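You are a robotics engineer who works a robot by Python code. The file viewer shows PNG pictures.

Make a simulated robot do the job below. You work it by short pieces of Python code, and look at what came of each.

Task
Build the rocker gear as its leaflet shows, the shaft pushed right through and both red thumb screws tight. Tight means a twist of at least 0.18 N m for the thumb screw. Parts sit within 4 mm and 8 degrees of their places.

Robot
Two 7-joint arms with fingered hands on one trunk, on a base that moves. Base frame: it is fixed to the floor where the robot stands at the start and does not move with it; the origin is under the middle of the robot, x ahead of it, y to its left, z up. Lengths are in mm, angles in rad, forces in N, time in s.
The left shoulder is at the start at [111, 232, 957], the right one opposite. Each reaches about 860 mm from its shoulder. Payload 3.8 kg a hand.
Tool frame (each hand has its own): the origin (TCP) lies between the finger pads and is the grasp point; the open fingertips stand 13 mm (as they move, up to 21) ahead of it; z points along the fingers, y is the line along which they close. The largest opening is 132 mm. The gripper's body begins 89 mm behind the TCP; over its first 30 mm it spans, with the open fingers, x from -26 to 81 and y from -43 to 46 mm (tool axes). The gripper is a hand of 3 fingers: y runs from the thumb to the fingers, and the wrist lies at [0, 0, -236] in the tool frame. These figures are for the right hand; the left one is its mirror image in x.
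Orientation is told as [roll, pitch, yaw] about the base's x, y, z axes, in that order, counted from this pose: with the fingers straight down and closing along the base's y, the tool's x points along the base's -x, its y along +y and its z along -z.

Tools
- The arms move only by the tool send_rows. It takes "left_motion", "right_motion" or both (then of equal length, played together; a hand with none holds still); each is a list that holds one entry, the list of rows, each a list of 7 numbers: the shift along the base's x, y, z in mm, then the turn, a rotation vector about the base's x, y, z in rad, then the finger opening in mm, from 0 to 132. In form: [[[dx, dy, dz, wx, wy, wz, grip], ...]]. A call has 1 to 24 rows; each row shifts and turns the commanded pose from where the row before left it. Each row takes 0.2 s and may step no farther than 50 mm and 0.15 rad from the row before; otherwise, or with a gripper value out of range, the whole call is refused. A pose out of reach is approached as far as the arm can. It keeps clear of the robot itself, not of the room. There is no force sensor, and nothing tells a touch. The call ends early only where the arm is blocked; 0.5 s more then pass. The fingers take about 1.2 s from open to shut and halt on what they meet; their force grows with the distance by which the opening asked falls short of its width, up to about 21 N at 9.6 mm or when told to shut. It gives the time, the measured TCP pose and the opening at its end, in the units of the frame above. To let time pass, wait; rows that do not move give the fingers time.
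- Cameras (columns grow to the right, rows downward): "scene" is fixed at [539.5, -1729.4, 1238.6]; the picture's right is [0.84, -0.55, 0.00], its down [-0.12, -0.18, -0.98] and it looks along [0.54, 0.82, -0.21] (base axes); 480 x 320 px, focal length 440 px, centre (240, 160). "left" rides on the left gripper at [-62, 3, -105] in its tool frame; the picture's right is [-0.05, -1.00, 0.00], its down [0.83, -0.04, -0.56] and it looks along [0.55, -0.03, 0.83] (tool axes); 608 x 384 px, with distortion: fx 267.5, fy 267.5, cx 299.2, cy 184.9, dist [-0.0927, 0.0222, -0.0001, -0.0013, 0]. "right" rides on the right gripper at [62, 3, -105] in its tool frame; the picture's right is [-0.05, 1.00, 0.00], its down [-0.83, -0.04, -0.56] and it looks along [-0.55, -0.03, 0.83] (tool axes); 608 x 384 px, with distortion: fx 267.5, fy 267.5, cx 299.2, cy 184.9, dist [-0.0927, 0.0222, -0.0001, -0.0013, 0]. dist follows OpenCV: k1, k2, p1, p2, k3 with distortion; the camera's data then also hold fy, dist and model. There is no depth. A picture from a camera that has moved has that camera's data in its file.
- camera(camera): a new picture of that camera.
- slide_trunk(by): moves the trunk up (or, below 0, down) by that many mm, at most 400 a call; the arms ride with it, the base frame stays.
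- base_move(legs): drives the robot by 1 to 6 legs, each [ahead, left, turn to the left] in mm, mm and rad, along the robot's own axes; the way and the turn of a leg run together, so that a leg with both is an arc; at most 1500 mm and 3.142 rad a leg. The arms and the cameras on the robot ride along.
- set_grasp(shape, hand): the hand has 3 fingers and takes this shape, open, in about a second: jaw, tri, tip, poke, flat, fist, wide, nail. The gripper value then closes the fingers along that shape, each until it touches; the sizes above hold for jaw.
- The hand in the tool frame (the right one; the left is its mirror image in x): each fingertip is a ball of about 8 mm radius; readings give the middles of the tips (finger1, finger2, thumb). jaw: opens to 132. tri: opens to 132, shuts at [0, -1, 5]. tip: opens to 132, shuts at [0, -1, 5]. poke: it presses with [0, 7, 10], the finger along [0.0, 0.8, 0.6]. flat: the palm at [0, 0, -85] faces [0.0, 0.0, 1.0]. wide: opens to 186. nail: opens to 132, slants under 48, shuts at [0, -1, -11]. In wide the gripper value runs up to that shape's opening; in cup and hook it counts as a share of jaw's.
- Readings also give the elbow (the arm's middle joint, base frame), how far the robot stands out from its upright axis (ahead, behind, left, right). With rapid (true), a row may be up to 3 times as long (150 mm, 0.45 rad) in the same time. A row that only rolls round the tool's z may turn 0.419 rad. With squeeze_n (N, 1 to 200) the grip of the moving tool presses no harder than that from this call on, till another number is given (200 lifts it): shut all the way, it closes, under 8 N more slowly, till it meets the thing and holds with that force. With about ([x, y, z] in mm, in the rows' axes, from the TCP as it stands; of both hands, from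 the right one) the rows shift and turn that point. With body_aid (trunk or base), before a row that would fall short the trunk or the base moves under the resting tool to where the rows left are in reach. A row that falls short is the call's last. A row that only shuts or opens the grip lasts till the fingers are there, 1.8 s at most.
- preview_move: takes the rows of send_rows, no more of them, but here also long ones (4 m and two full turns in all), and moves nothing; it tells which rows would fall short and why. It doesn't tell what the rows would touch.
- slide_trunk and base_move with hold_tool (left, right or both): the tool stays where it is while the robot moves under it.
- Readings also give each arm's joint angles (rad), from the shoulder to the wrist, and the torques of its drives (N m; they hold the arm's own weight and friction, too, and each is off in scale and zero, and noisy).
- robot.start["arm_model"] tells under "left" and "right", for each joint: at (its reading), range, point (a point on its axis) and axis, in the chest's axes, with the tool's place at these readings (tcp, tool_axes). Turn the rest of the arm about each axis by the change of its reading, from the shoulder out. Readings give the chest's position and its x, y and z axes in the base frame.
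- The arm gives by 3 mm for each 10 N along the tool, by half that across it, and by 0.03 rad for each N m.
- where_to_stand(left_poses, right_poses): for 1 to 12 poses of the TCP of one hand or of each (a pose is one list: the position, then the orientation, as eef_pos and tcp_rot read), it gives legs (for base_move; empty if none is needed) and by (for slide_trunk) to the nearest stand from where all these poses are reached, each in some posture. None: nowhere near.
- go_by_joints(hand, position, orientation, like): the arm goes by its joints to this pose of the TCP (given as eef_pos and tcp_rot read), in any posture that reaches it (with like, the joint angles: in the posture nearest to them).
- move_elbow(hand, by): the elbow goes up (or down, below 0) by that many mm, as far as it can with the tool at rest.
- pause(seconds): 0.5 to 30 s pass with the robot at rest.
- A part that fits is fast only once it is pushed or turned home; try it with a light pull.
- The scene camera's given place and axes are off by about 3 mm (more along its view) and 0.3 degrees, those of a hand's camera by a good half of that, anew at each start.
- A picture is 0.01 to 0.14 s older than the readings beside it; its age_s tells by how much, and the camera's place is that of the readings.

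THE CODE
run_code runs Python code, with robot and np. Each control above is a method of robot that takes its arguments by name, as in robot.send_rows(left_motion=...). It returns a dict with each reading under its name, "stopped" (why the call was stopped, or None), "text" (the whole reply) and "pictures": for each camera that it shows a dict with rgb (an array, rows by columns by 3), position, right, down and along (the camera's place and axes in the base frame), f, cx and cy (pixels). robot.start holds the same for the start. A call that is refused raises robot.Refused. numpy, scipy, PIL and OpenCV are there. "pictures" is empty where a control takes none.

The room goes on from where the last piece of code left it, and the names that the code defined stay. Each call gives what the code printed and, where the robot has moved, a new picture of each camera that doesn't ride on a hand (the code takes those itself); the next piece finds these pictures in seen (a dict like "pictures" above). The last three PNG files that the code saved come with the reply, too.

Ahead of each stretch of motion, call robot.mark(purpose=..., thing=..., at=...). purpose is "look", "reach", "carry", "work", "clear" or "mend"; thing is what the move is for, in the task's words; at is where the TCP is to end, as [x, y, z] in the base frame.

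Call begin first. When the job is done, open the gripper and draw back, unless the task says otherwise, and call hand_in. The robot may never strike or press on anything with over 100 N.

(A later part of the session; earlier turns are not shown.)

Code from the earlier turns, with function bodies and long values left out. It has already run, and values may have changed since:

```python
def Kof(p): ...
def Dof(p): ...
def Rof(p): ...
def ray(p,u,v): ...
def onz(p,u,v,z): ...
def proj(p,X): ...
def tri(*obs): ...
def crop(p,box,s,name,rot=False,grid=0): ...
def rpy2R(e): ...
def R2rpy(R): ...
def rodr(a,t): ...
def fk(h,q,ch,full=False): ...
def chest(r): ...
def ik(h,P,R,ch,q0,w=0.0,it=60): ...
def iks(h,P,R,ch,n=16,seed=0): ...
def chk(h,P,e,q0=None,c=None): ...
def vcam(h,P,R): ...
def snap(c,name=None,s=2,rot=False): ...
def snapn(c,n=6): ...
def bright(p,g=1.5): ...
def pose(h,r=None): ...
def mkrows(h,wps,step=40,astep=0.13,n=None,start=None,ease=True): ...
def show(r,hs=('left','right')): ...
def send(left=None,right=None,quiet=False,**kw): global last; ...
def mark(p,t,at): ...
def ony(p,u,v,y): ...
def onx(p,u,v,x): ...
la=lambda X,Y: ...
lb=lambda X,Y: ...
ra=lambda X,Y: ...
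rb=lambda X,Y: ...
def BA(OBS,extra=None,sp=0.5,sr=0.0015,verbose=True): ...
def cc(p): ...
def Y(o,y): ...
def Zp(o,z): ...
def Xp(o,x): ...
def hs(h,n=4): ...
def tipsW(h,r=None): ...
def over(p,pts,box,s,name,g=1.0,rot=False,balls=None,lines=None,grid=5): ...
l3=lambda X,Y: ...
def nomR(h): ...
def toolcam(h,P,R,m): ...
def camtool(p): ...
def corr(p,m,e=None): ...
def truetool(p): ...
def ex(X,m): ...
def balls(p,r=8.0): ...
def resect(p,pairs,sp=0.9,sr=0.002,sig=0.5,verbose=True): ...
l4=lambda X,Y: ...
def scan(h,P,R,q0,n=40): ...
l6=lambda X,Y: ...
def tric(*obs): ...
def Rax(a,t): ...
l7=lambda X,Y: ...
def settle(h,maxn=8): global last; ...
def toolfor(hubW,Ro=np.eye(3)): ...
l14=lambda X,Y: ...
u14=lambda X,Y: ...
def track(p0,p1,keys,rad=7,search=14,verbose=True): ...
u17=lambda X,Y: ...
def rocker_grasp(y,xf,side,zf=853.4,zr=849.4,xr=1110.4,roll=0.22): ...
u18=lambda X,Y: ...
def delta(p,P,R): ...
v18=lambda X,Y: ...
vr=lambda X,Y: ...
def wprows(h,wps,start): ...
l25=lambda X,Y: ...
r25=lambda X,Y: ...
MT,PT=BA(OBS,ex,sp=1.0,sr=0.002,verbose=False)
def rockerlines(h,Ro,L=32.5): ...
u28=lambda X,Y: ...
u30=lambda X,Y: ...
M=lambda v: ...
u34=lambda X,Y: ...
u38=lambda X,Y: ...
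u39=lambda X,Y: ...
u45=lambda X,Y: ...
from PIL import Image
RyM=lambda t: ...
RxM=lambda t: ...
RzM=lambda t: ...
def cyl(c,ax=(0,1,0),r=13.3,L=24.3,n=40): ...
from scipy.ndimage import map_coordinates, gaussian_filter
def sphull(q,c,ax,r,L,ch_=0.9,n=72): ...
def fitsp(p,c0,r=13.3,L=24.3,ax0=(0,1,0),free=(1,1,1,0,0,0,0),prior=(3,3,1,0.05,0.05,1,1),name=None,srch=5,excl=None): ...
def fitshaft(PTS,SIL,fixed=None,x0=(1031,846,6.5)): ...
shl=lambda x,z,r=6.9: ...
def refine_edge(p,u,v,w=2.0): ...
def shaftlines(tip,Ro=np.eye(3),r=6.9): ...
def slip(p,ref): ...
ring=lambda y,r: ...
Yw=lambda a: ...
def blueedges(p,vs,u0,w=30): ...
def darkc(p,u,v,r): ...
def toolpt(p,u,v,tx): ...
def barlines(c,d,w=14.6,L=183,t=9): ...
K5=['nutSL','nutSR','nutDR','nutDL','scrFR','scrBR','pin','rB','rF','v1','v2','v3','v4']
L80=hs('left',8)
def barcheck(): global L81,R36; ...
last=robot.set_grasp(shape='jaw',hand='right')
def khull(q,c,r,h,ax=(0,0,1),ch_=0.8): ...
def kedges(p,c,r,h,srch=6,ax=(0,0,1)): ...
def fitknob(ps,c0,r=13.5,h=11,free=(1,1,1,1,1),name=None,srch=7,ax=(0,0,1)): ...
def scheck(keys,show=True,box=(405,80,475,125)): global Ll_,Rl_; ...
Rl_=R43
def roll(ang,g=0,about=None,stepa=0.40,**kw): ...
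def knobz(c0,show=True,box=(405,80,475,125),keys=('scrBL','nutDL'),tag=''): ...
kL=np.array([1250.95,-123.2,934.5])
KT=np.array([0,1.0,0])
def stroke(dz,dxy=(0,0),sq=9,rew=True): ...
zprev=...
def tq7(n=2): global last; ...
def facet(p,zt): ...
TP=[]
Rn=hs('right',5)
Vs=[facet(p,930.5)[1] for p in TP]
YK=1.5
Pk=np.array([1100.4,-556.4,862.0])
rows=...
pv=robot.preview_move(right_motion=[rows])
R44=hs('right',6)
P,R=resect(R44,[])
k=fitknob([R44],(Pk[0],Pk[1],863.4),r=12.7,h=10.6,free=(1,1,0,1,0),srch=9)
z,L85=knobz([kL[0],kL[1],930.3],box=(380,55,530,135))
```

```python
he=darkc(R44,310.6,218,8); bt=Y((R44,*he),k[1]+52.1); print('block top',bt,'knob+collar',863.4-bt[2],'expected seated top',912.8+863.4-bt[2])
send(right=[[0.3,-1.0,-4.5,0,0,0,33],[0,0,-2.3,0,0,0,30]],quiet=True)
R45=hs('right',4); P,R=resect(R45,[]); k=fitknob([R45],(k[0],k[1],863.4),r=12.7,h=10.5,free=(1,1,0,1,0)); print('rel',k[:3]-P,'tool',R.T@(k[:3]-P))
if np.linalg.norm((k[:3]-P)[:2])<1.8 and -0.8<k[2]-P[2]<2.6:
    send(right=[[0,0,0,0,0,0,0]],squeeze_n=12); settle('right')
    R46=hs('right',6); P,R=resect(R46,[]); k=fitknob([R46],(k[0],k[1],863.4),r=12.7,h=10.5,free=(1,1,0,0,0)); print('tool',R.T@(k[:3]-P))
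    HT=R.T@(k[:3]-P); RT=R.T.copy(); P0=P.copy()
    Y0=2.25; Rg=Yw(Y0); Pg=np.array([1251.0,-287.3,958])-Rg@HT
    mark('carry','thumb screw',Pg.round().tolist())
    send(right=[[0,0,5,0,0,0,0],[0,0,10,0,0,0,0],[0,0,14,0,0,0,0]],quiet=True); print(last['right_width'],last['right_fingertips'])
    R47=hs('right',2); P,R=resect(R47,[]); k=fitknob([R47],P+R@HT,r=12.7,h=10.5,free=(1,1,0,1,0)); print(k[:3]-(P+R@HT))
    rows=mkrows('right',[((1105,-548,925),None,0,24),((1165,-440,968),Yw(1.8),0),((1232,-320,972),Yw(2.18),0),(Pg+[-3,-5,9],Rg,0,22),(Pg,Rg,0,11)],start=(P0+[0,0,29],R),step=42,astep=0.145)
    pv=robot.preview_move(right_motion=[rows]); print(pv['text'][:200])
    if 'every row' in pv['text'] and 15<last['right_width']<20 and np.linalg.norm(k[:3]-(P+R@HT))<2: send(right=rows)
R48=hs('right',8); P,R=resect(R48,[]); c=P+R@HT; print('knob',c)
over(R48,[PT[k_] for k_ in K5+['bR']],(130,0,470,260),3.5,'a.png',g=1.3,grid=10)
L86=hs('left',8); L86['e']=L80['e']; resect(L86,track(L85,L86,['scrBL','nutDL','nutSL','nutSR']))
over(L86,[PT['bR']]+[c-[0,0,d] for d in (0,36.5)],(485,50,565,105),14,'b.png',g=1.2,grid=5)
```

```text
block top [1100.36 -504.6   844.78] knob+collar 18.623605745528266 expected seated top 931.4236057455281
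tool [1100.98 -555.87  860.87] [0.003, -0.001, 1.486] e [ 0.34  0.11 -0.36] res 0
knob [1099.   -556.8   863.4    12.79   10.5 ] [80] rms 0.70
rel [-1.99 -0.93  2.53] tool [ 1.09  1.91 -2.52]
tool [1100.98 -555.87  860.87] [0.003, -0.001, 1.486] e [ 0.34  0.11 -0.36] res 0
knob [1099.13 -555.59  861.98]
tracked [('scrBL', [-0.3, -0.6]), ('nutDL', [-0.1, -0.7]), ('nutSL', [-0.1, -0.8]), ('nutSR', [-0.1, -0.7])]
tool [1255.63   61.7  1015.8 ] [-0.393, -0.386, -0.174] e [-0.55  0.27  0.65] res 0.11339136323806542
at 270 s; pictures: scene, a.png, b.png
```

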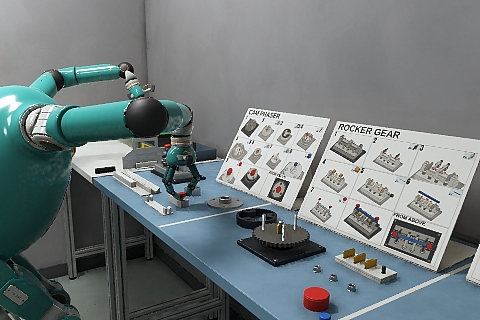

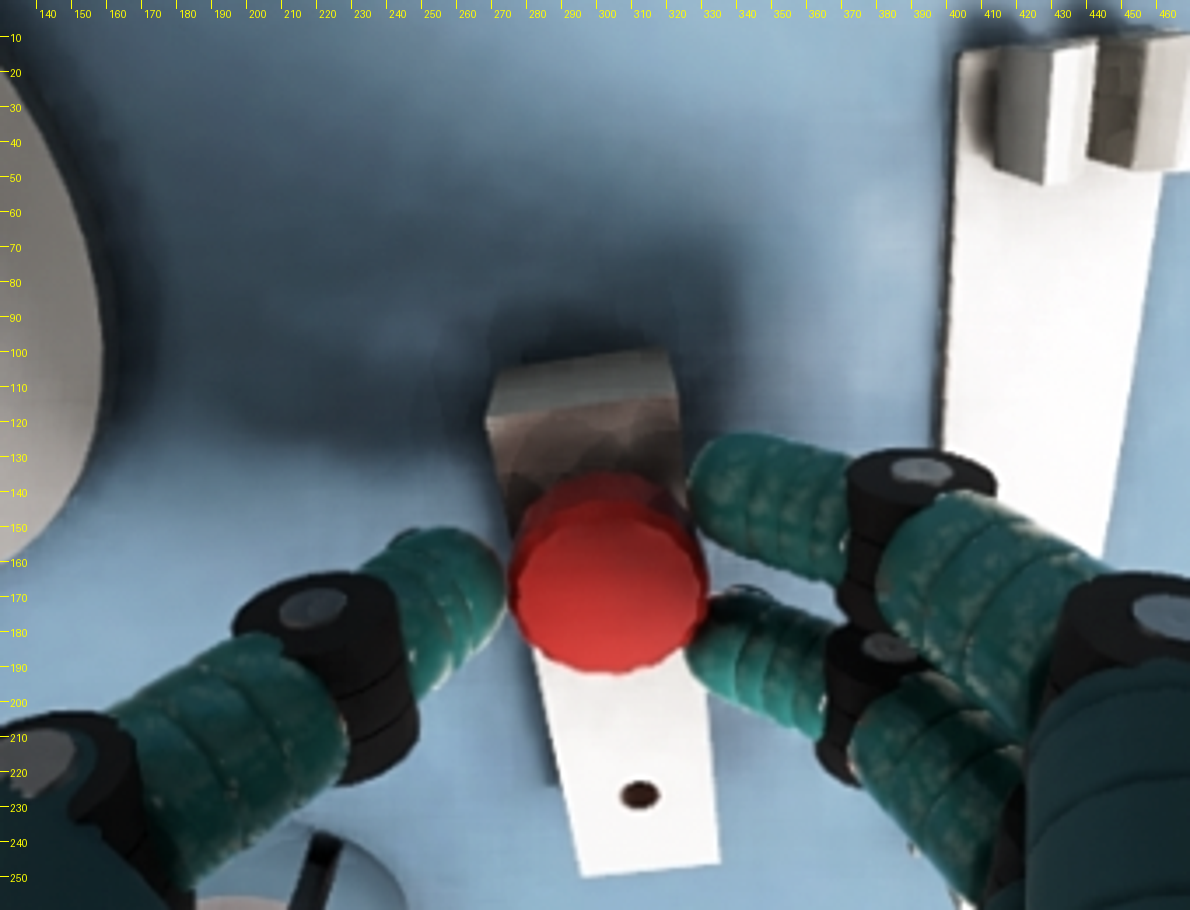

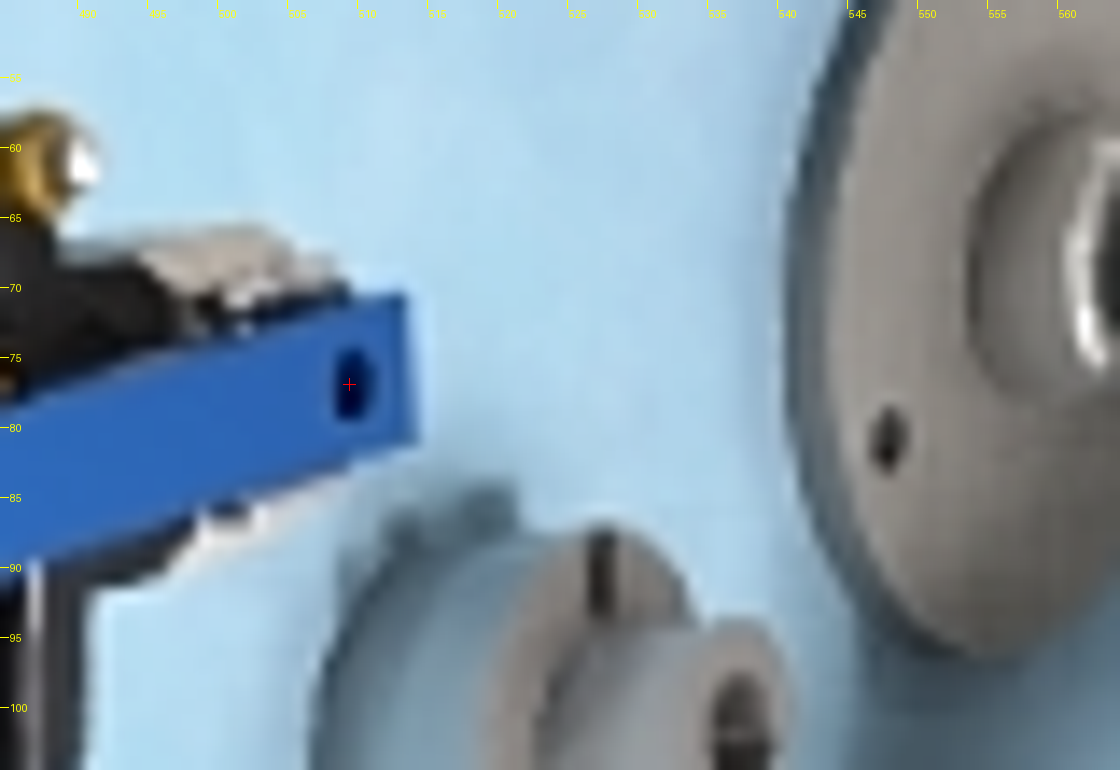

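```python
mark('reach','thumb screw',[1100,-556,862])
send(right=[[-0.9,-0.2,0,0,0,0,27]],quiet=True)
send(right=[[0,0,0,0,0,0,0]],squeeze_n=12); settle('right')
R46=hs('right',6); P,R=resect(R46,[]); k=fitknob([R46],(k[0],k[1],P[2]+1.6),r=12.7,h=10.5,free=(1,1,0,0,0)); print('tool',R.T@(k[:3]-P))
HT=R.T@(k[:3]-P); RT=R.T.copy(); P0=P.copy()
Y0=2.25; Rg=Yw(Y0); Pg=np.array([1251.0,-287.3,960])-Rg@HT
mark('carry','thumb screw',Pg.round().tolist())
send(right=[[0,0,5,0,0,0,0],[0,0,10,0,0,0,0],[0,0,14,0,0,0,0]],quiet=True); print(last['right_width'],last['right_fingertips'])
R47=hs('right',2); P,R=resect(R47,[]); k=fitknob([R47],P+R@HT,r=12.7,h=10.5,free=(1,1,0,1,0)); print(k[:3]-(P+R@HT))
rows=mkrows('right',[((1105,-548,925),None,0,24),((1165,-440,968),Yw(1.8),0),((1232,-320,972),Yw(2.18),0),(Pg+[-3,-5,9],Rg,0,22),(Pg,Rg,0,11)],start=(P0+[0,0,29],R),step=42,astep=0.145)
pv=robot.preview_move(right_motion=[rows]); print(pv['text'][:200])
if 'every row' in pv['text'] and 15<last['right_width']<21 and np.linalg.norm(k[:3]-(P+R@HT))<2: send(right=rows)
R48=hs('right',8); P,R=resect(R48,[]); c=P+R@HT; print('knob',c)
over(R48,[PT[k_] for k_ in K5+['bR']],(130,0,470,260),3.5,'a.png',g=1.3,grid=10)
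L86=hs('left',8); L86['e']=L80['e']; resect(L86,track(L85,L86,['scrBL','nutDL','nutSL','nutSR']))
over(L86,[PT['bR']]+[c-[0,0,d] for d in (0,36.5)],(485,50,565,105),14,'b.png',g=1.2,grid=5)
over(R48,[PT['bR']],(275,110,330,160),18,'c.png',g=1.6,grid=5)
```

```text
t 271.9 stopped None
  right [1101.1, -556.0, 859.1] [0.002, -0.002, 1.486] w 18.0 q [1.532, 1.651, -1.035, 2.197, 1.686, -1.461, -2.094] 
     tips [[11.7, 17.0, 4.8], [-11.7, 18.3, 5.7], [0.1, -17.2, 3.3]] tq [8.08, 8.33, 8.24, -0.45, 0.18, -0.16, -0.02]
    272.4 16.7 [[11.7, 17.0, 4.8], [-12.6, 18.3, 5.9], [0.1, -17.2, 3.3]]
    272.9 16.7 [[11.7, 16.6, 5.0], [-11.5, 17.7, 4.8], [0.1, -17.2, 3.3]]
    273.4 17.3 [[11.7, 16.6, 5.0], [-11.5, 17.7, 4.8], [0.1, -17.2, 3.3]]
tool [1101.04 -556.06  861.2 ] [0.001, -0.001, 1.486] e [ 0.03  0.07 -0.87] res 0
knob [1098.64 -555.68  862.8    12.7    10.5 ] [58] rms 0.61
tool [-0.18  2.42 -1.6 ]
17.2 [[11.7, 16.6, 5.0], [-11.5, 17.7, 4.8], [0.3, -15.7, 3.6]]
tool [1099.18 -557.87  889.85] [0.002, 0.0, 1.486] e [ 0.55  0.32 -0.23] res 0
knob [1096.68 -557.25  891.45   12.74   10.5 ] [58] rms 0.58
[-0.1   0.24  0.  ]
every row is in reach
right fingertips at the last pose, as now bent (base frame): [[1247.0, -305.0, 952.0], [1231.0, -288.0, 953.0], [1265.0, -276.0, 953.0]]
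t 277.8 stopped None
  right [1251.7, -285.5, 956.5] [0.003, -0.002, 2.253] w 17.2 q [2.105, 0.698, -1.183, 1.295, 1.674, -1.763, -2.728] 
     tips [[11.7, 16.6, 5.0], [-11.5, 17.7, 4.8], [0.3, -15.7, 3.6]] tq [16.71, 6.56, 9.0, -0.07, -0.14, 0.08, 0.01]
tool [1251.01 -286.14  957.53] [0.004, 0.0, 2.253] e [ 0.28  0.26 -0.43] res 0
knob [1249.03 -287.52  959.14]
tracked [('scrBL', [0.4, 0.6]), ('nutDL', [0.4, 0.8]), ('nutSL', [0.5, 0.9]), ('nutSR', [0.5, 0.6])]
tool [1255.15   61.66 1016.45] [-0.392, -0.388, -0.173] e [0.75 0.08 0.23] res 0.27045341761827046
at 278 s; pictures: scene, a.png, b.png, c.png
```

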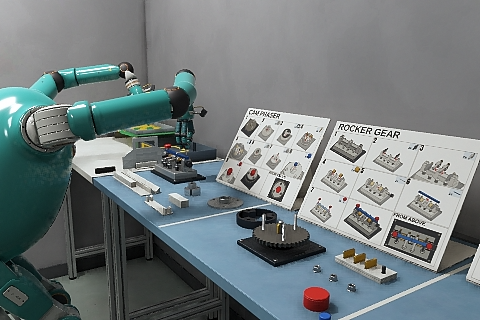

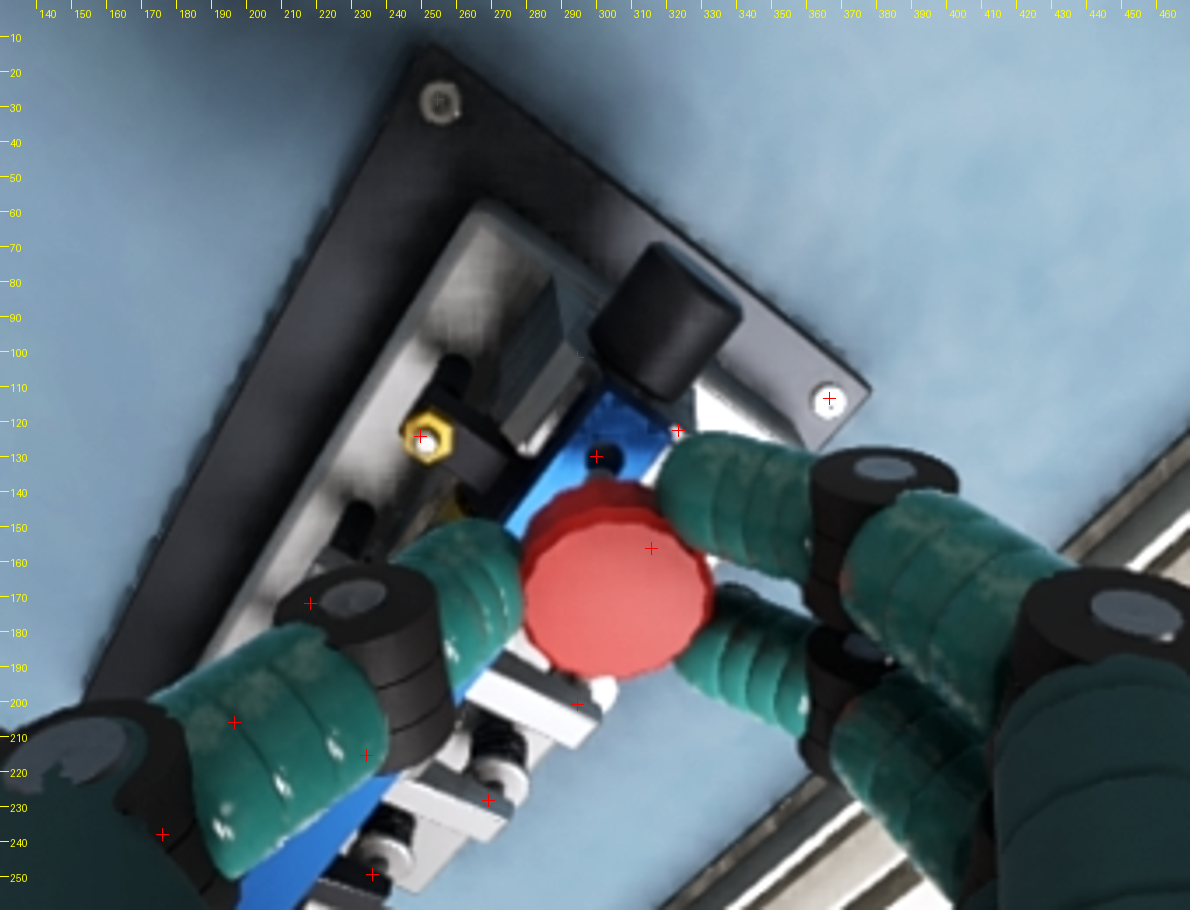

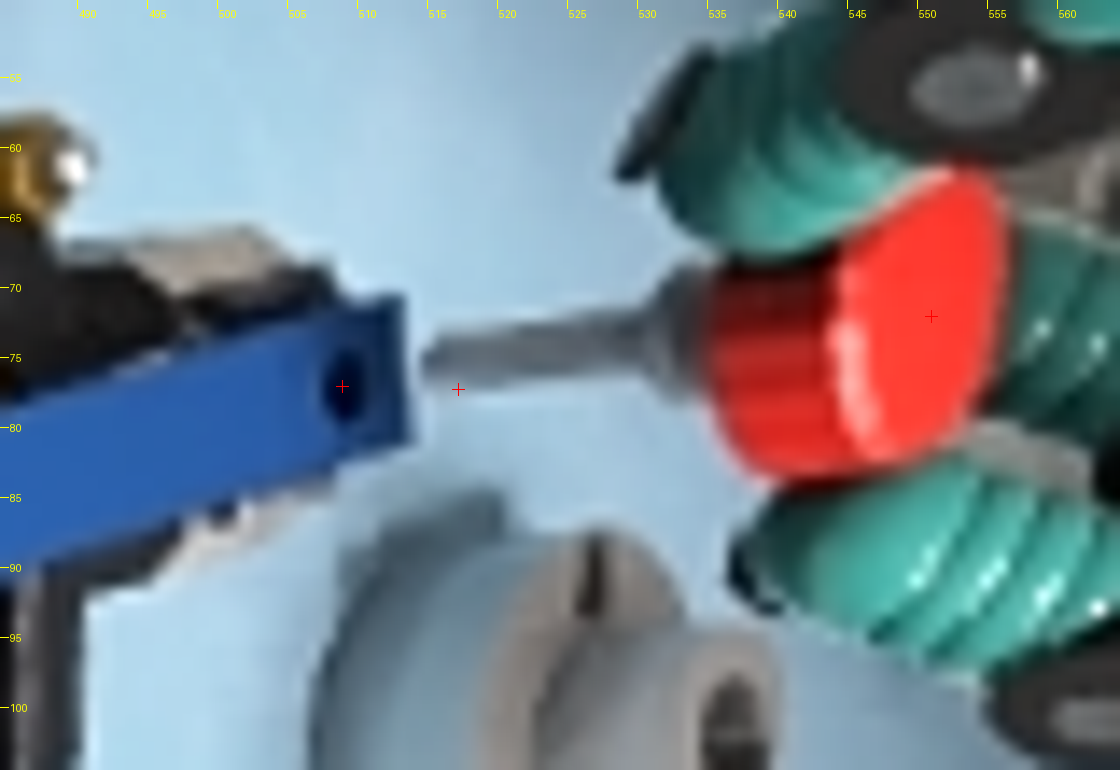

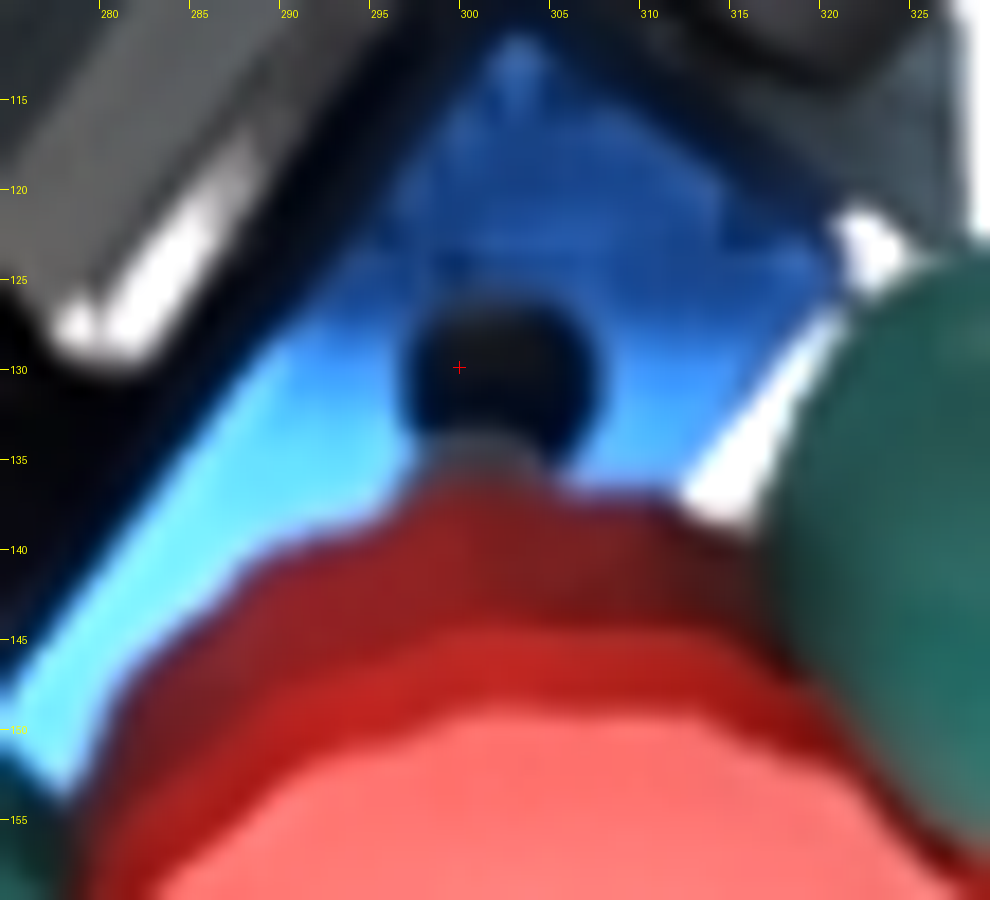

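```python
hb=(302.9,131.1)
prs=[(PT['scrBR'],(255.7,29.1)),(PT['scrFR'],(367.1,114.9)),(PT['nutDR'],(251.7,126)),(PT['bR'],hb)]
P,R=resect(R48,prs); print(np.round(proj(cc(R48),np.array([a for a,b in prs]))-[b for a,b in prs],1)); print('knob by hand',P+R@HT)
hl=darkc(L86,509.6,77.6,3.8); ho=tric((L86,*hl),(R48,*hb)); print('hole',hl,ho)
tp=tric((L86,516.1,75.7),(R48,301.4,138.2)); print('tip',tp,'knob',tric((L86,550.3,72.6),(R48,304.8,170.6)))
TT=R.T@(tp[0]-P); d=ho[0]-tp[0]; print(TT,d)
```

```text
tool [1252.08 -286.01  957.41] [0.006, 0.001, 2.253] e [ 1.35  0.39 -0.55] res 0.890075112269983
[[ 0.4  0.2]
 [ 0.6 -0.4]
 [-0.1 -0.3]
 [-0.9  0.2]]
knob by hand [1250.1  -287.39  959.02]
hole (np.float64(510.43071593533483), np.float64(77.13972286374134)) (array([1251.1 , -287.83,  913.68]), [0.2, 0.2])
tip (array([1251.57, -286.4 ,  921.54]), [0.5, 0.5]) knob (array([1249.68, -287.19,  957.95]), [0.4, 0.4])
[-0.05  0.44 35.87] [-0.47 -1.43 -7.86]
at 278 s; pictures: none, as the robot has not moved
```

```python
PT['bR']=np.array([1250.9,-287.6,912.8]); KR_=['scrBR','scrFR','nutDR']
send(right=[[-0.5,-0.8,-6.3,0,0,0,0]],quiet=True)
R49=hs('right',8); resect(R49,[],verbose=False); P,R=resect(R49,track(R48,R49,KR_)); tip=P+R@TT; print('tip',tip,PT['bR']-tip)
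L87=hs('left',8); L87['e']=L80['e']; resect(L87,track(L86,L87,['scrBL','nutDL','nutSL','nutSR','nutDR']))
over(R49,[PT['bR'],tip],(275,110,330,160),16,'a.png',g=1.6,grid=5)
over(L87,[PT['bR'],tip],(490,55,560,100),16,'b.png',g=1.3,grid=5)
```

```text
tracked [('scrBR', [1.7, 0.3]), ('scrFR', [1.5, 0.1]), ('nutDR', [2.1, 0.2])]
tool [1252.48 -287.79  951.49] [0.003, -0.002, 2.254] e [ 0.8   1.19 -0.32] res 0.17220432716987943
tip [1251.99 -288.03  915.62] [-1.09  0.43 -2.82]
tracked [('scrBL', [0.3, 0.4]), ('nutDL', [0.6, 0.7]), ('nutSL', [0.6, 0.6]), ('nutSR', [0.6, 0.8]), ('nutDR', [0.5, 0.7])]
tool [1255.11   61.62 1016.04] [-0.392, -0.387, -0.174] e [0.62 0.21 0.31] res 0.22820797642097546
at 278 s; pictures: scene, a.png, b.png
```

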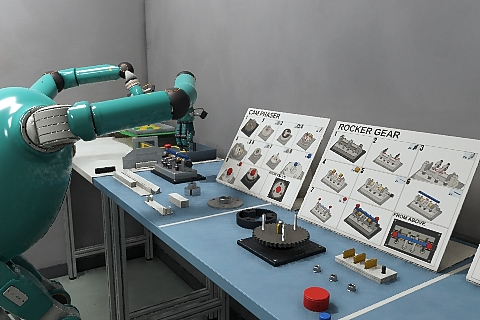

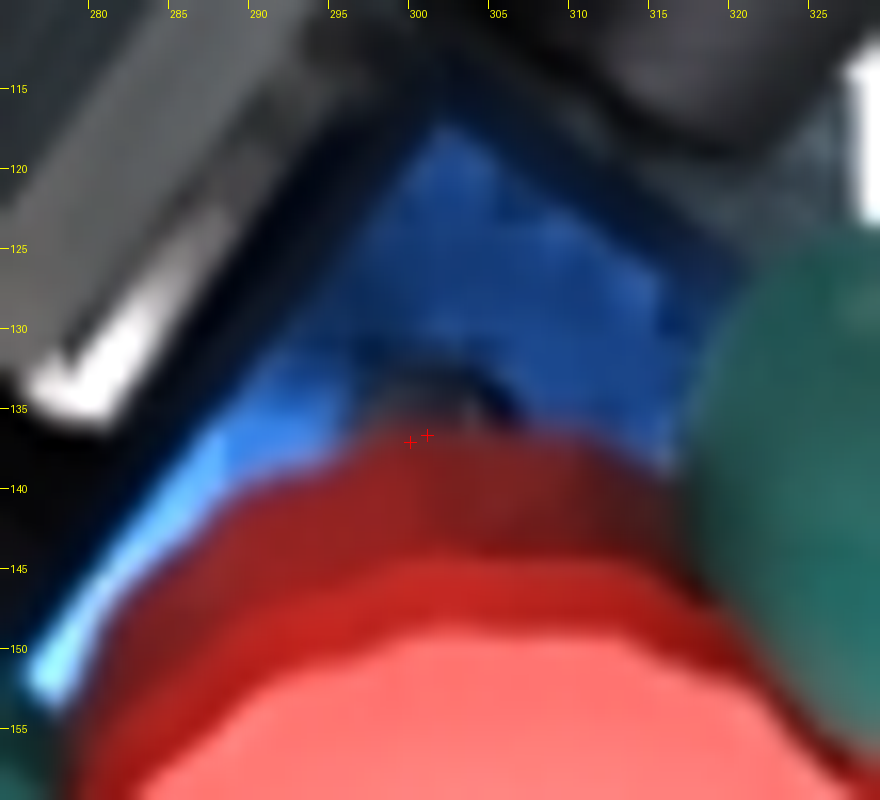

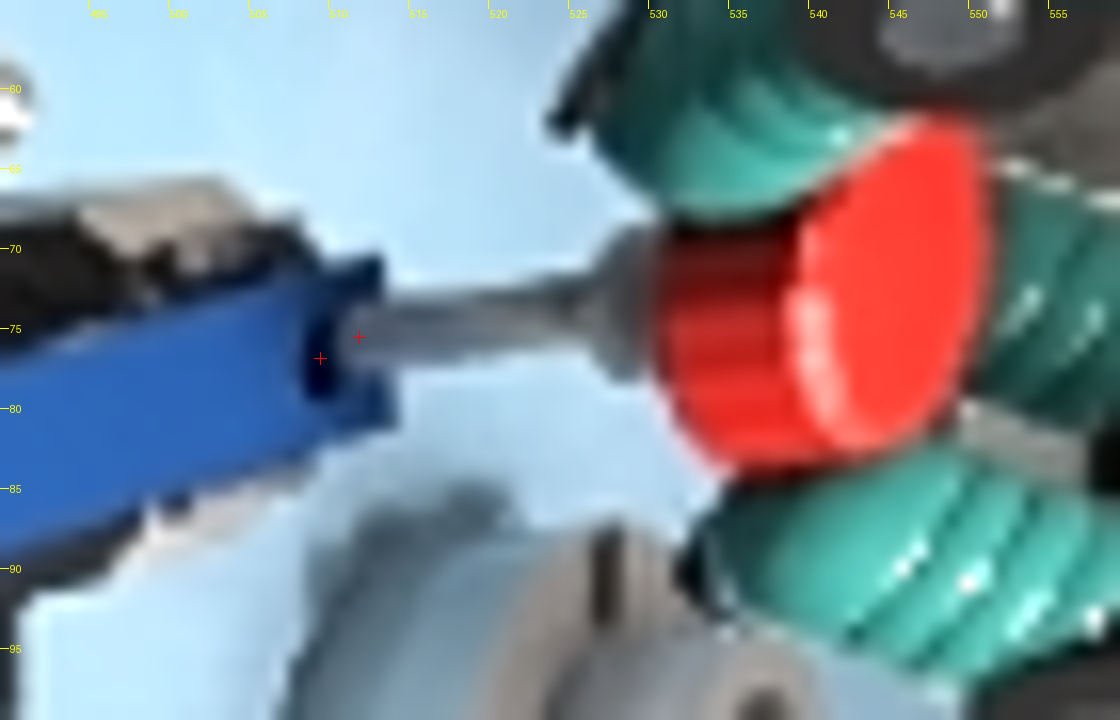

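```python
def scheck2(show=True):
    global Rl_,Ll_
    Rn=hs('right',5); resect(Rn,[],verbose=False); pr=track(R48,Rn,KR_,verbose=False); P,R=resect(Rn,pr,verbose=False); Rl_=Rn
    k=fitknob([Rn],P+R@HT,r=12.7,h=10.5,free=(1,1,0,0,0))
    Ln=hs('left',6); Ln['e']=L80['e']; resect(Ln,track(L86,Ln,['scrBL','nutDL','nutSL','nutSR'],verbose=False),verbose=False); Ll_=Ln
    print('t',last['time'],'TCP',P.round(1),len(pr),'knob shift in tool',(R.T@(k[:3]-P)-HT).round(2),'tq',last['right_joint torques'],'tips',last['right_fingertips'])
    if show:
        over(Rn,None,(200,60,400,230),5.5,'a.png',g=1.5,grid=10); over(Ln,[P+R@HT,PT['bR']],(490,55,560,100),16,'b.png',g=1.3,grid=5)
    return P,R
mark('carry','thumb screw',[1253,-286,934])
send(right=[[-0.8,0.2,-1.5,0,0,0,0],[0,0,-2.5,0,0,0,0],[0,0,-3,0,0,0,0]],quiet=True); P,R=scheck2()
```

```text
knob [1249.09 -287.96  946.     12.7    10.5 ] [54] rms 1.36
t 279.2 TCP [1251.2 -286.8  944.4] 3 knob shift in tool [-0.19 -0.06  0.  ] tq [16.89, 5.47, 8.88, -0.04, -0.08, 0.02, 0.01] tips [[11.7, 16.6, 5.0], [-11.5, 17.7, 4.8], [0.3, -15.7, 3.6]]
at 279 s; pictures: scene, a.png, b.png
```

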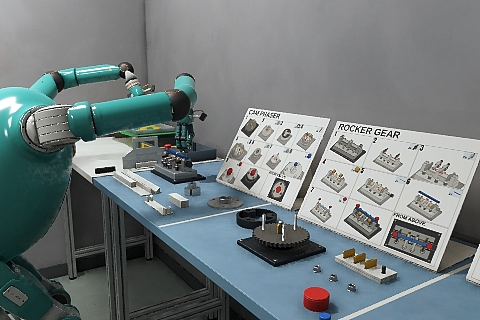

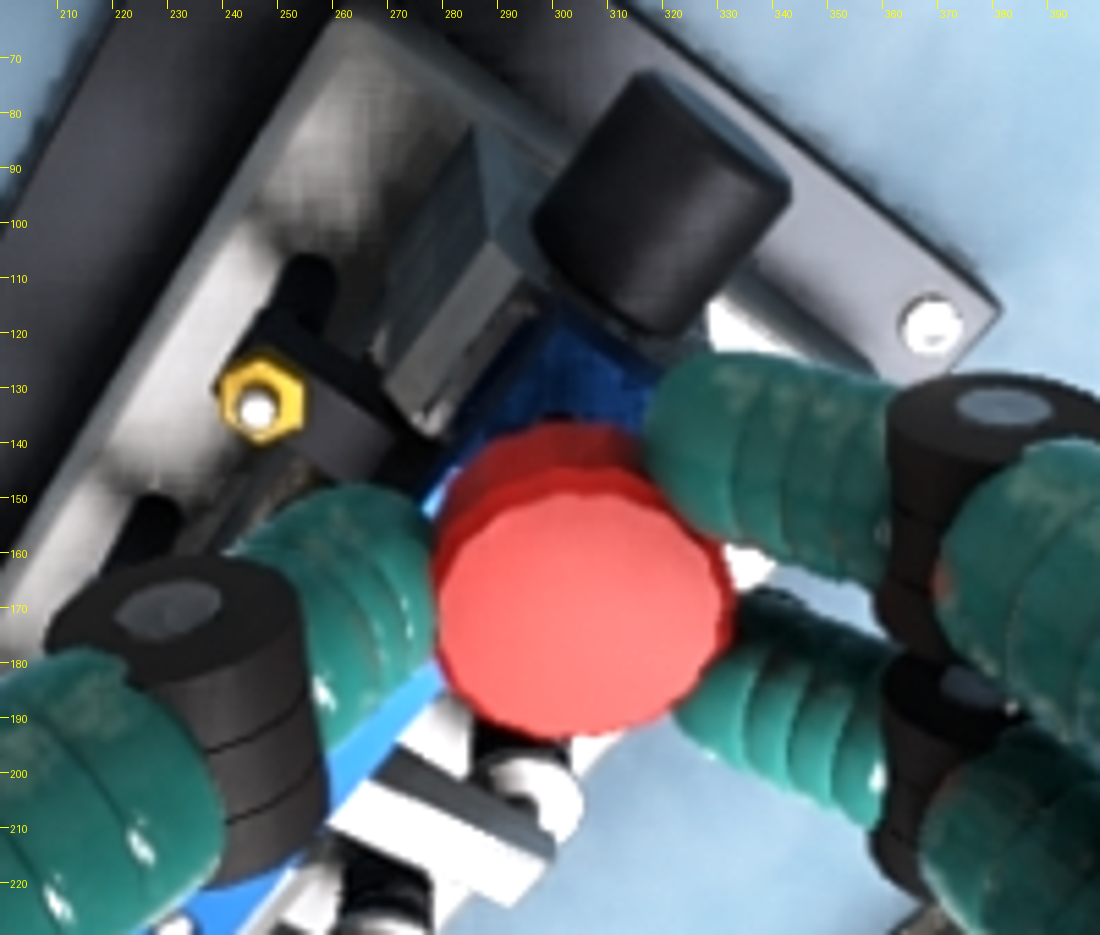

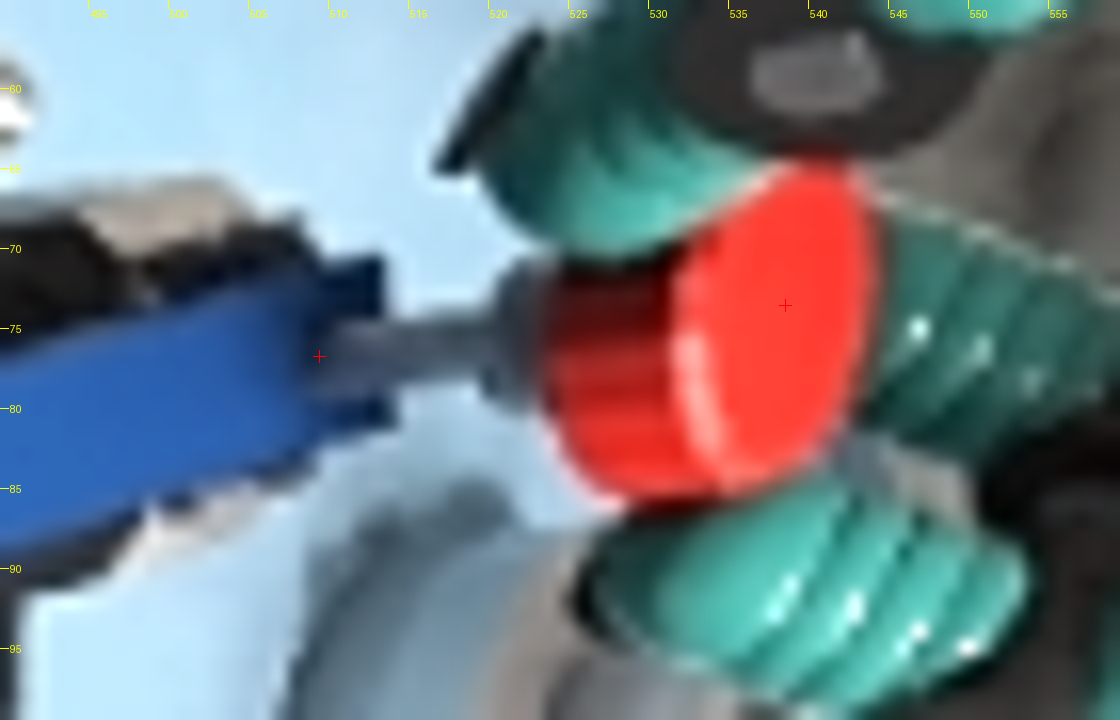

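```python
send(right=[[0.8,0.3,-4.5,0,0,0,0],[0.5,0.2,-4.5,0,0,0,0],[0,0,-3.3,0,0,0,0]],quiet=True); P,R=scheck2()
kR=np.array([1250.9,-287.3,934.5]); kz0=fitknob([Ll_],kR,r=12.7,h=10.8,free=(0,0,1,0,0),srch=4)
if P[2]<935.8:
    mark('work','thumb screw',[1252,-286,930]); STK=5.6
    KT=np.array([-0.3,2.0,0])
    roll(-STK,about=pose('right')[1]@KT); print(last['stopped'],last['time'],last['right_eef_pos'],last['right_joint angles'],last['right_joint torques'],last['right_fingertips'])
    if abs(last['right_joint torques'][6])<0.1 and not last['stopped']:
        send(right=[[0,0,0,0,0,0,32]],quiet=True); roll(STK,g=32,about=pose('right')[1]@KT)
def knobz2(z0):
    Ln=hs('left',8); Ln['e']=L80['e']; resect(Ln,track(L86,Ln,['scrBL','nutDL','nutSL','nutSR'],verbose=False),verbose=False)
    k=fitknob([Ln],[kR[0],kR[1],z0],r=12.7,h=10.8,free=(1,0,1,0,0),srch=3.5)
    over(Ln,[k[:3],PT['bR']],(490,55,560,100),16,'b.png',g=1.3,grid=5,lines=cyl(k[:3]-[0,0,5.4],(0,0,1),12.7,10.8)); return k[2],Ln
z,Ln=knobz2(933.5)
Rn=hs('right',6); resect(Rn,[],verbose=False); P,R=resect(Rn,track(R48,Rn,KR_)); k=fitknob([Rn],[kR[0],kR[1],z+0.7],r=12.7,h=10.8,free=(1,1,0,0,0)); print('tool',R.T@(k[:3]-P))
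over(Rn,None,(150,20,450,250),3.8,'a.png',g=1.5,grid=10,balls=balls(Rn))
```

```text
knob [1251.08 -287.21  935.46   12.7    10.5 ] [52] rms 1.23
t 280.1 TCP [1253.  -285.9  933.8] 2 knob shift in tool [-0.03 -0.13 -0.  ] tq [16.21, 3.72, 8.68, -0.15, -0.04, 0.62, -0.02] tips [[12.3, 16.3, 4.8], [-11.5, 17.7, 4.8], [-0.1, -17.8, 3.9]]
knob [1250.9  -287.3   935.86   12.7    10.8 ] [16] rms 0.89
None 283.3 [1251.1, -284.4, 931.2] [2.171, 0.726, -1.384, 1.325, 1.778, -1.609, 2.869] [15.48, 6.73, 7.71, -0.93, -0.56, 0.19, 0.01] [[12.3, 15.0, 3.7], [-11.7, 16.3, 4.8], [-0.1, -17.8, 3.9]]
knob [1250.59 -287.3   934.97   12.7    10.8 ] [24] rms 0.27
tracked [('scrBR', [2.1, 0.8]), ('nutDR', [2.4, 0.0])]
tool [1252.03 -287.01  932.55] [0.001, -0.003, 2.26] e [1.36 0.57 0.63] res 0.231246543797198
knob [1251.5  -287.47  935.67   12.7    10.8 ] [91] rms 0.88
tool [ 0.    0.7  -3.11]
at 288 s; pictures: scene, b.png, a.png
```

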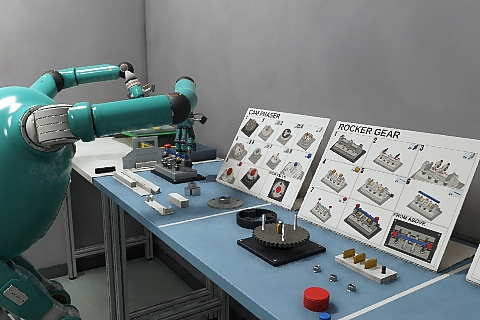

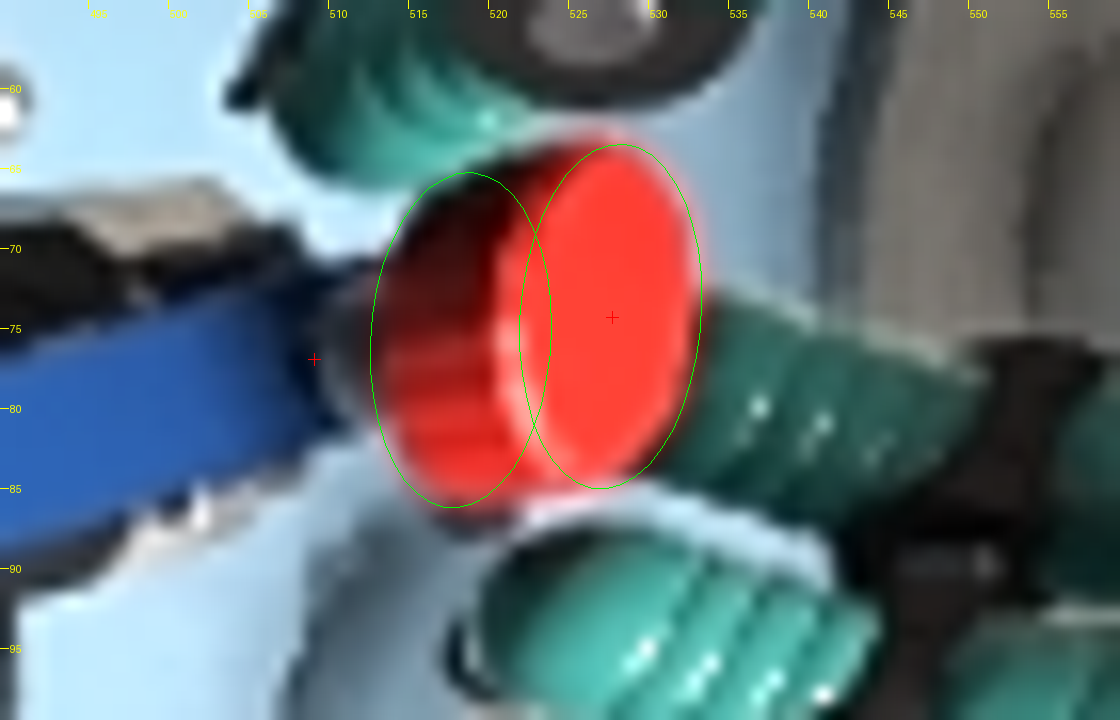

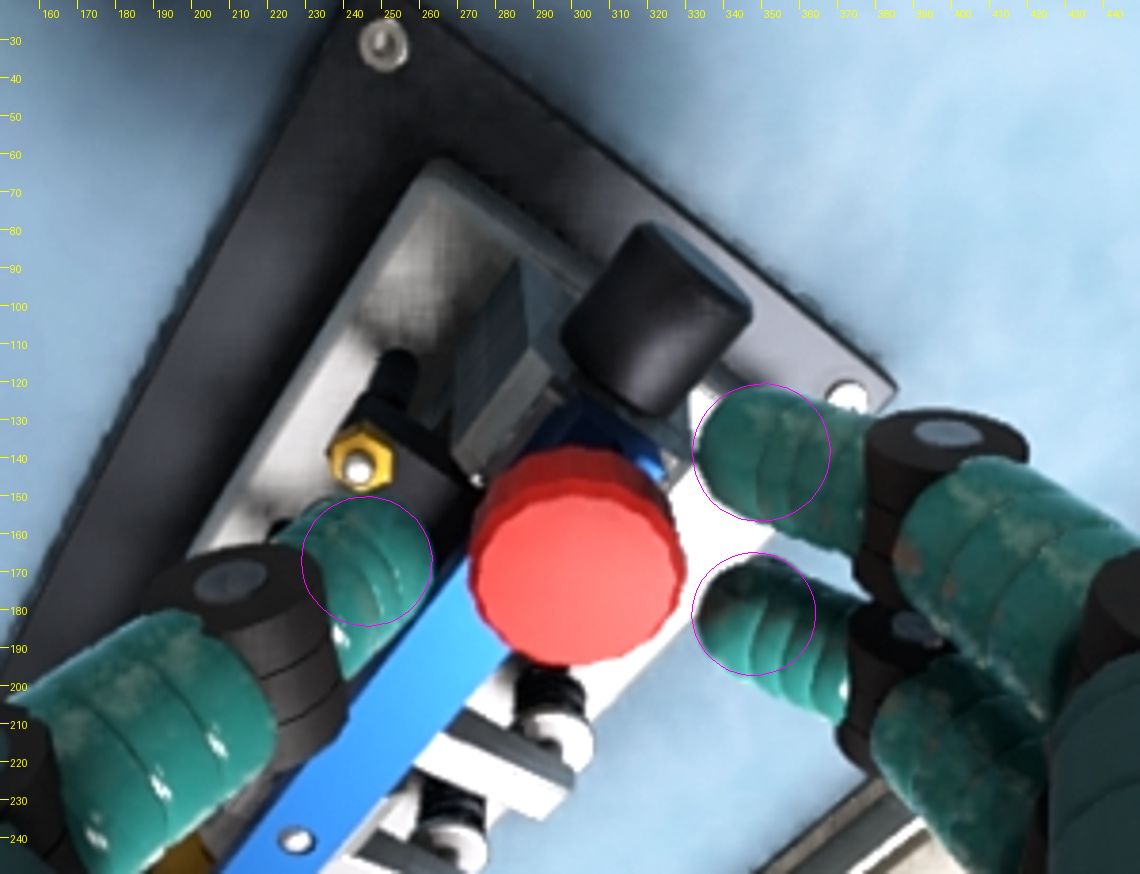

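```python
import inspect
print(pose('right'))
print(STK, KT)
print(knobz2(935))
```

```text
(array([1251.6, -287. ,  932.6]), array([[ 0.64, -0.77, -0.01],
       [-0.77, -0.64,  0.  ],
       [-0.01,  0.  , -1.  ]]))
5.6 [-0.3  2.   0. ]
knob [1250.58 -287.3   934.99   12.7    10.8 ] [25] rms 0.26
(np.float64(934.9871855253807), {'position': array([1283.3,  100.8, 1128.7]), 'right': array([-0.25, -0.89,  0.37]), 'down': array([-0.92,  0.34,  0.18]), 'along': array([-0.28, -0.3 , -0.91]), 'f': 267.5, 'cx': 299.2, 'cy': 184.9, 'fy': 267.5, 'dist': array([-0.09,  0.02, -0.  , -0.  ,  0.  ]), 'model': 'radial', 'age_s': 0.033, 'rgb': array([[[241, 209,  30],
        [241, 211,  44],
        [226, 201,  69],
        ...,
        [140, 168, 184],
        [134, 161, 178],
        [129, 154, 172]],

       [[241, 210,  30],
        [241, 210,  38],
        [240, 212,  67],
        ...,
        [142, 170, 186],
        [137, 164, 181],
        [132, 158, 175]],

       [[241, 210,  28],
        [241, 209,  32],
        [241, 211,  50],
        ...,
        [142, 169, 186],
        [137, 164, 181],
        [131, 157, 174]],

       ...,

       [[220, 213, 205],
        [220, 213, 205],
        [220, 213, 205],
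        ...,
        [ 47,  83,  77],
        [ 42,  79,  73],
        [ 36,  75,  69]],

       [[220, 213, 206],
        [220, 213, 206],
        [220, 213, 205],
        ...,
        [ 42,  79,  73],
        [ 39,  77,  71],
        [ 38,  75,  70]],

       [[220, 212, 205],
        [220, 213, 206],
        [220, 213, 205],
        ...,
        [ 47,  84,  77],
        [ 42,  80,  73],
        [ 44,  82,  75]]], shape=(384, 608, 3), dtype=uint8), 'hand': 'left', 'tool': (array([1254.1,   60.2, 1016.8]), array([[-0.91,  0.3 ,  0.28],
       [ 0.16,  0.88, -0.44],
       [-0.38, -0.35, -0.86]])), 'tips': array([[-12.9,  57.2,   4.9],
       [ 11.9,  56.7,   5.3],
       [  0.6, -58.6,   4.2]]), 'e': array([ 0.  , -0.  ,  0.  ,  0.27, -0.52, -0.07])})
at 288 s; pictures: b.png
```

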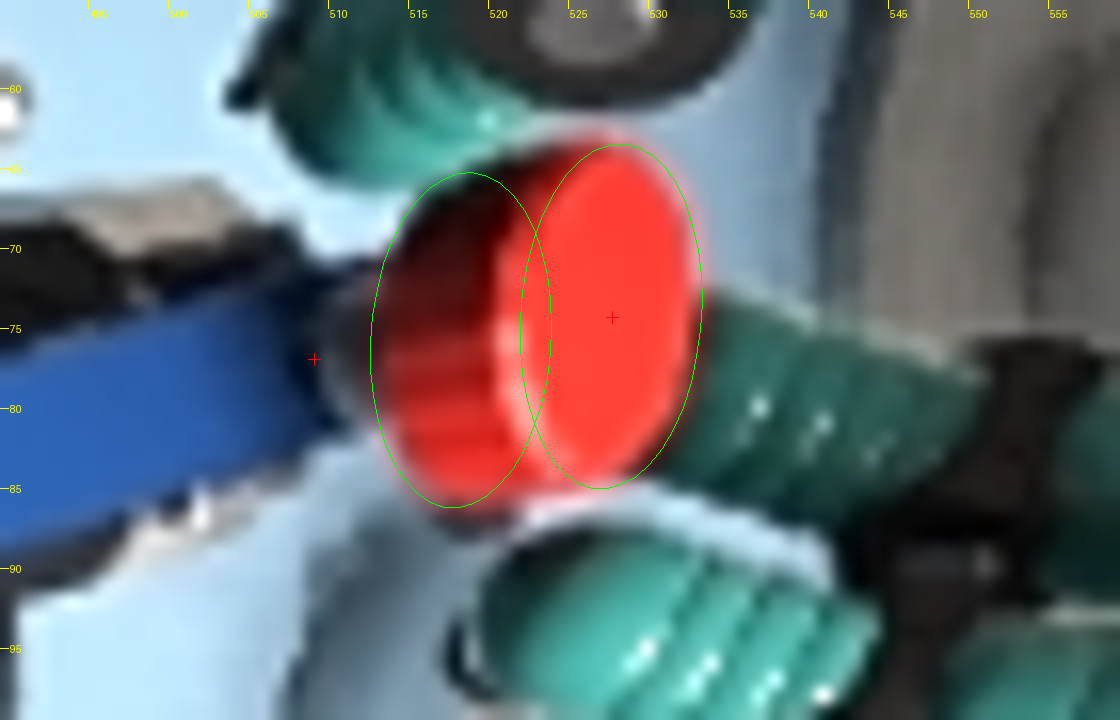

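```python
mark('work','thumb screw',[1252,-287,931])
KT=np.array([0,1.0,0])
print(stroke(0))
z,Ln=knobz2(934.1); print(z, pose('right')[0], last['right_joint angles'] if 'right_joint angles' in last else [k for k in last if 'joint' in k])
```

```text
t 292.1 w 20.3 stop None z [1251.1, -286.7, 931.1] tq7 0.03 tq1 17.68 [[12.1, 15.2, 4.4], [-12.4, 17.5, 4.5], [0.5, -19.9, 3.6]]
True
knob [1250.58 -287.3   934.19   12.7    10.8 ] [23] rms 0.40
934.1902165355182 [1252.6 -285.5  931.4] [2.04, 0.695, -1.175, 1.323, 1.628, -1.73, -2.728]
at 296 s; pictures: scene, b.png
```

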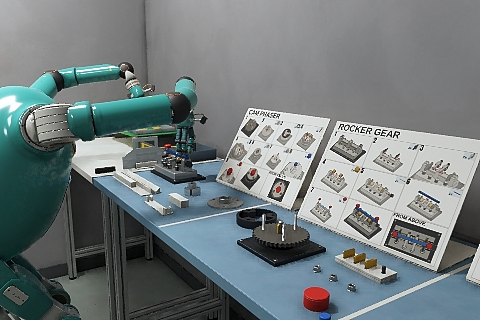

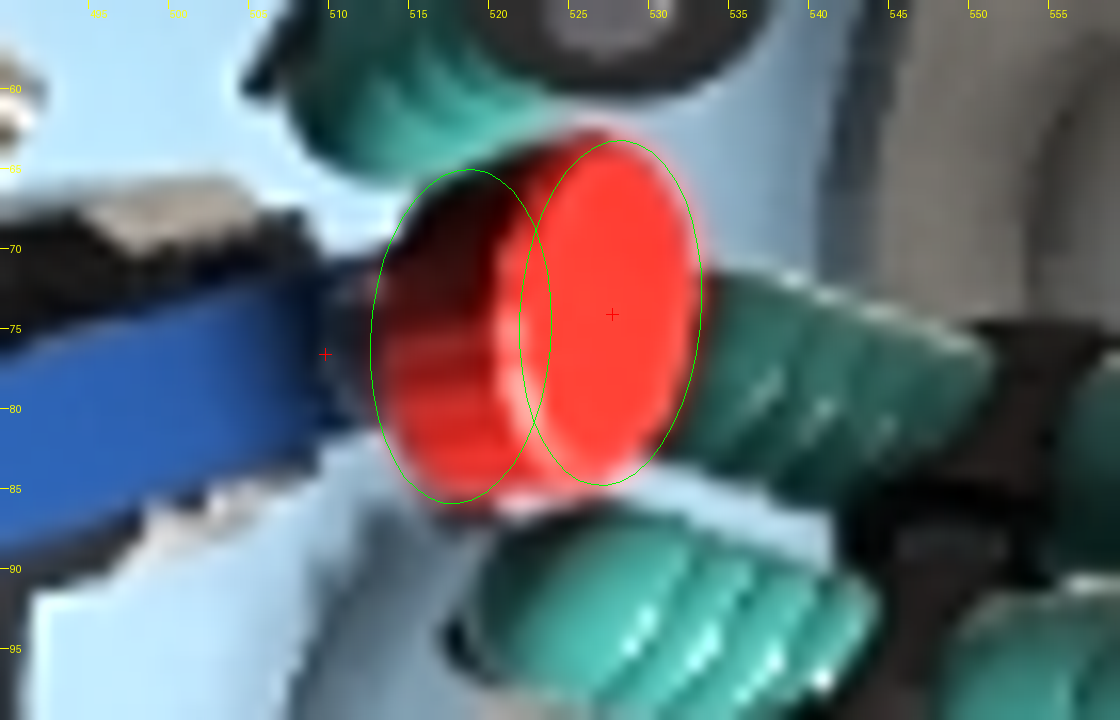

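```python
print(stroke(0,dxy=(-0.8,-1.2)))
z,Ln=knobz2(933.4); print(z, pose('right')[0], last['right_joint angles'] if 'right_joint angles' in last else '')
```

```text
t 301.0 w 23.4 stop None z [1251.4, -285.5, 932.1] tq7 0.03 tq1 17.48 [[12.2, 14.6, 3.9], [-12.2, 16.4, 5.4], [0.7, -19.5, 3.7]]
True
knob [1250.42 -287.3   933.29   12.7    10.8 ] [22] rms 0.32
933.2908422093963 [1250.4 -287.   931.7] [2.03, 0.695, -1.161, 1.33, 1.621, -1.738, -2.721]
at 305 s; pictures: scene, b.png
```

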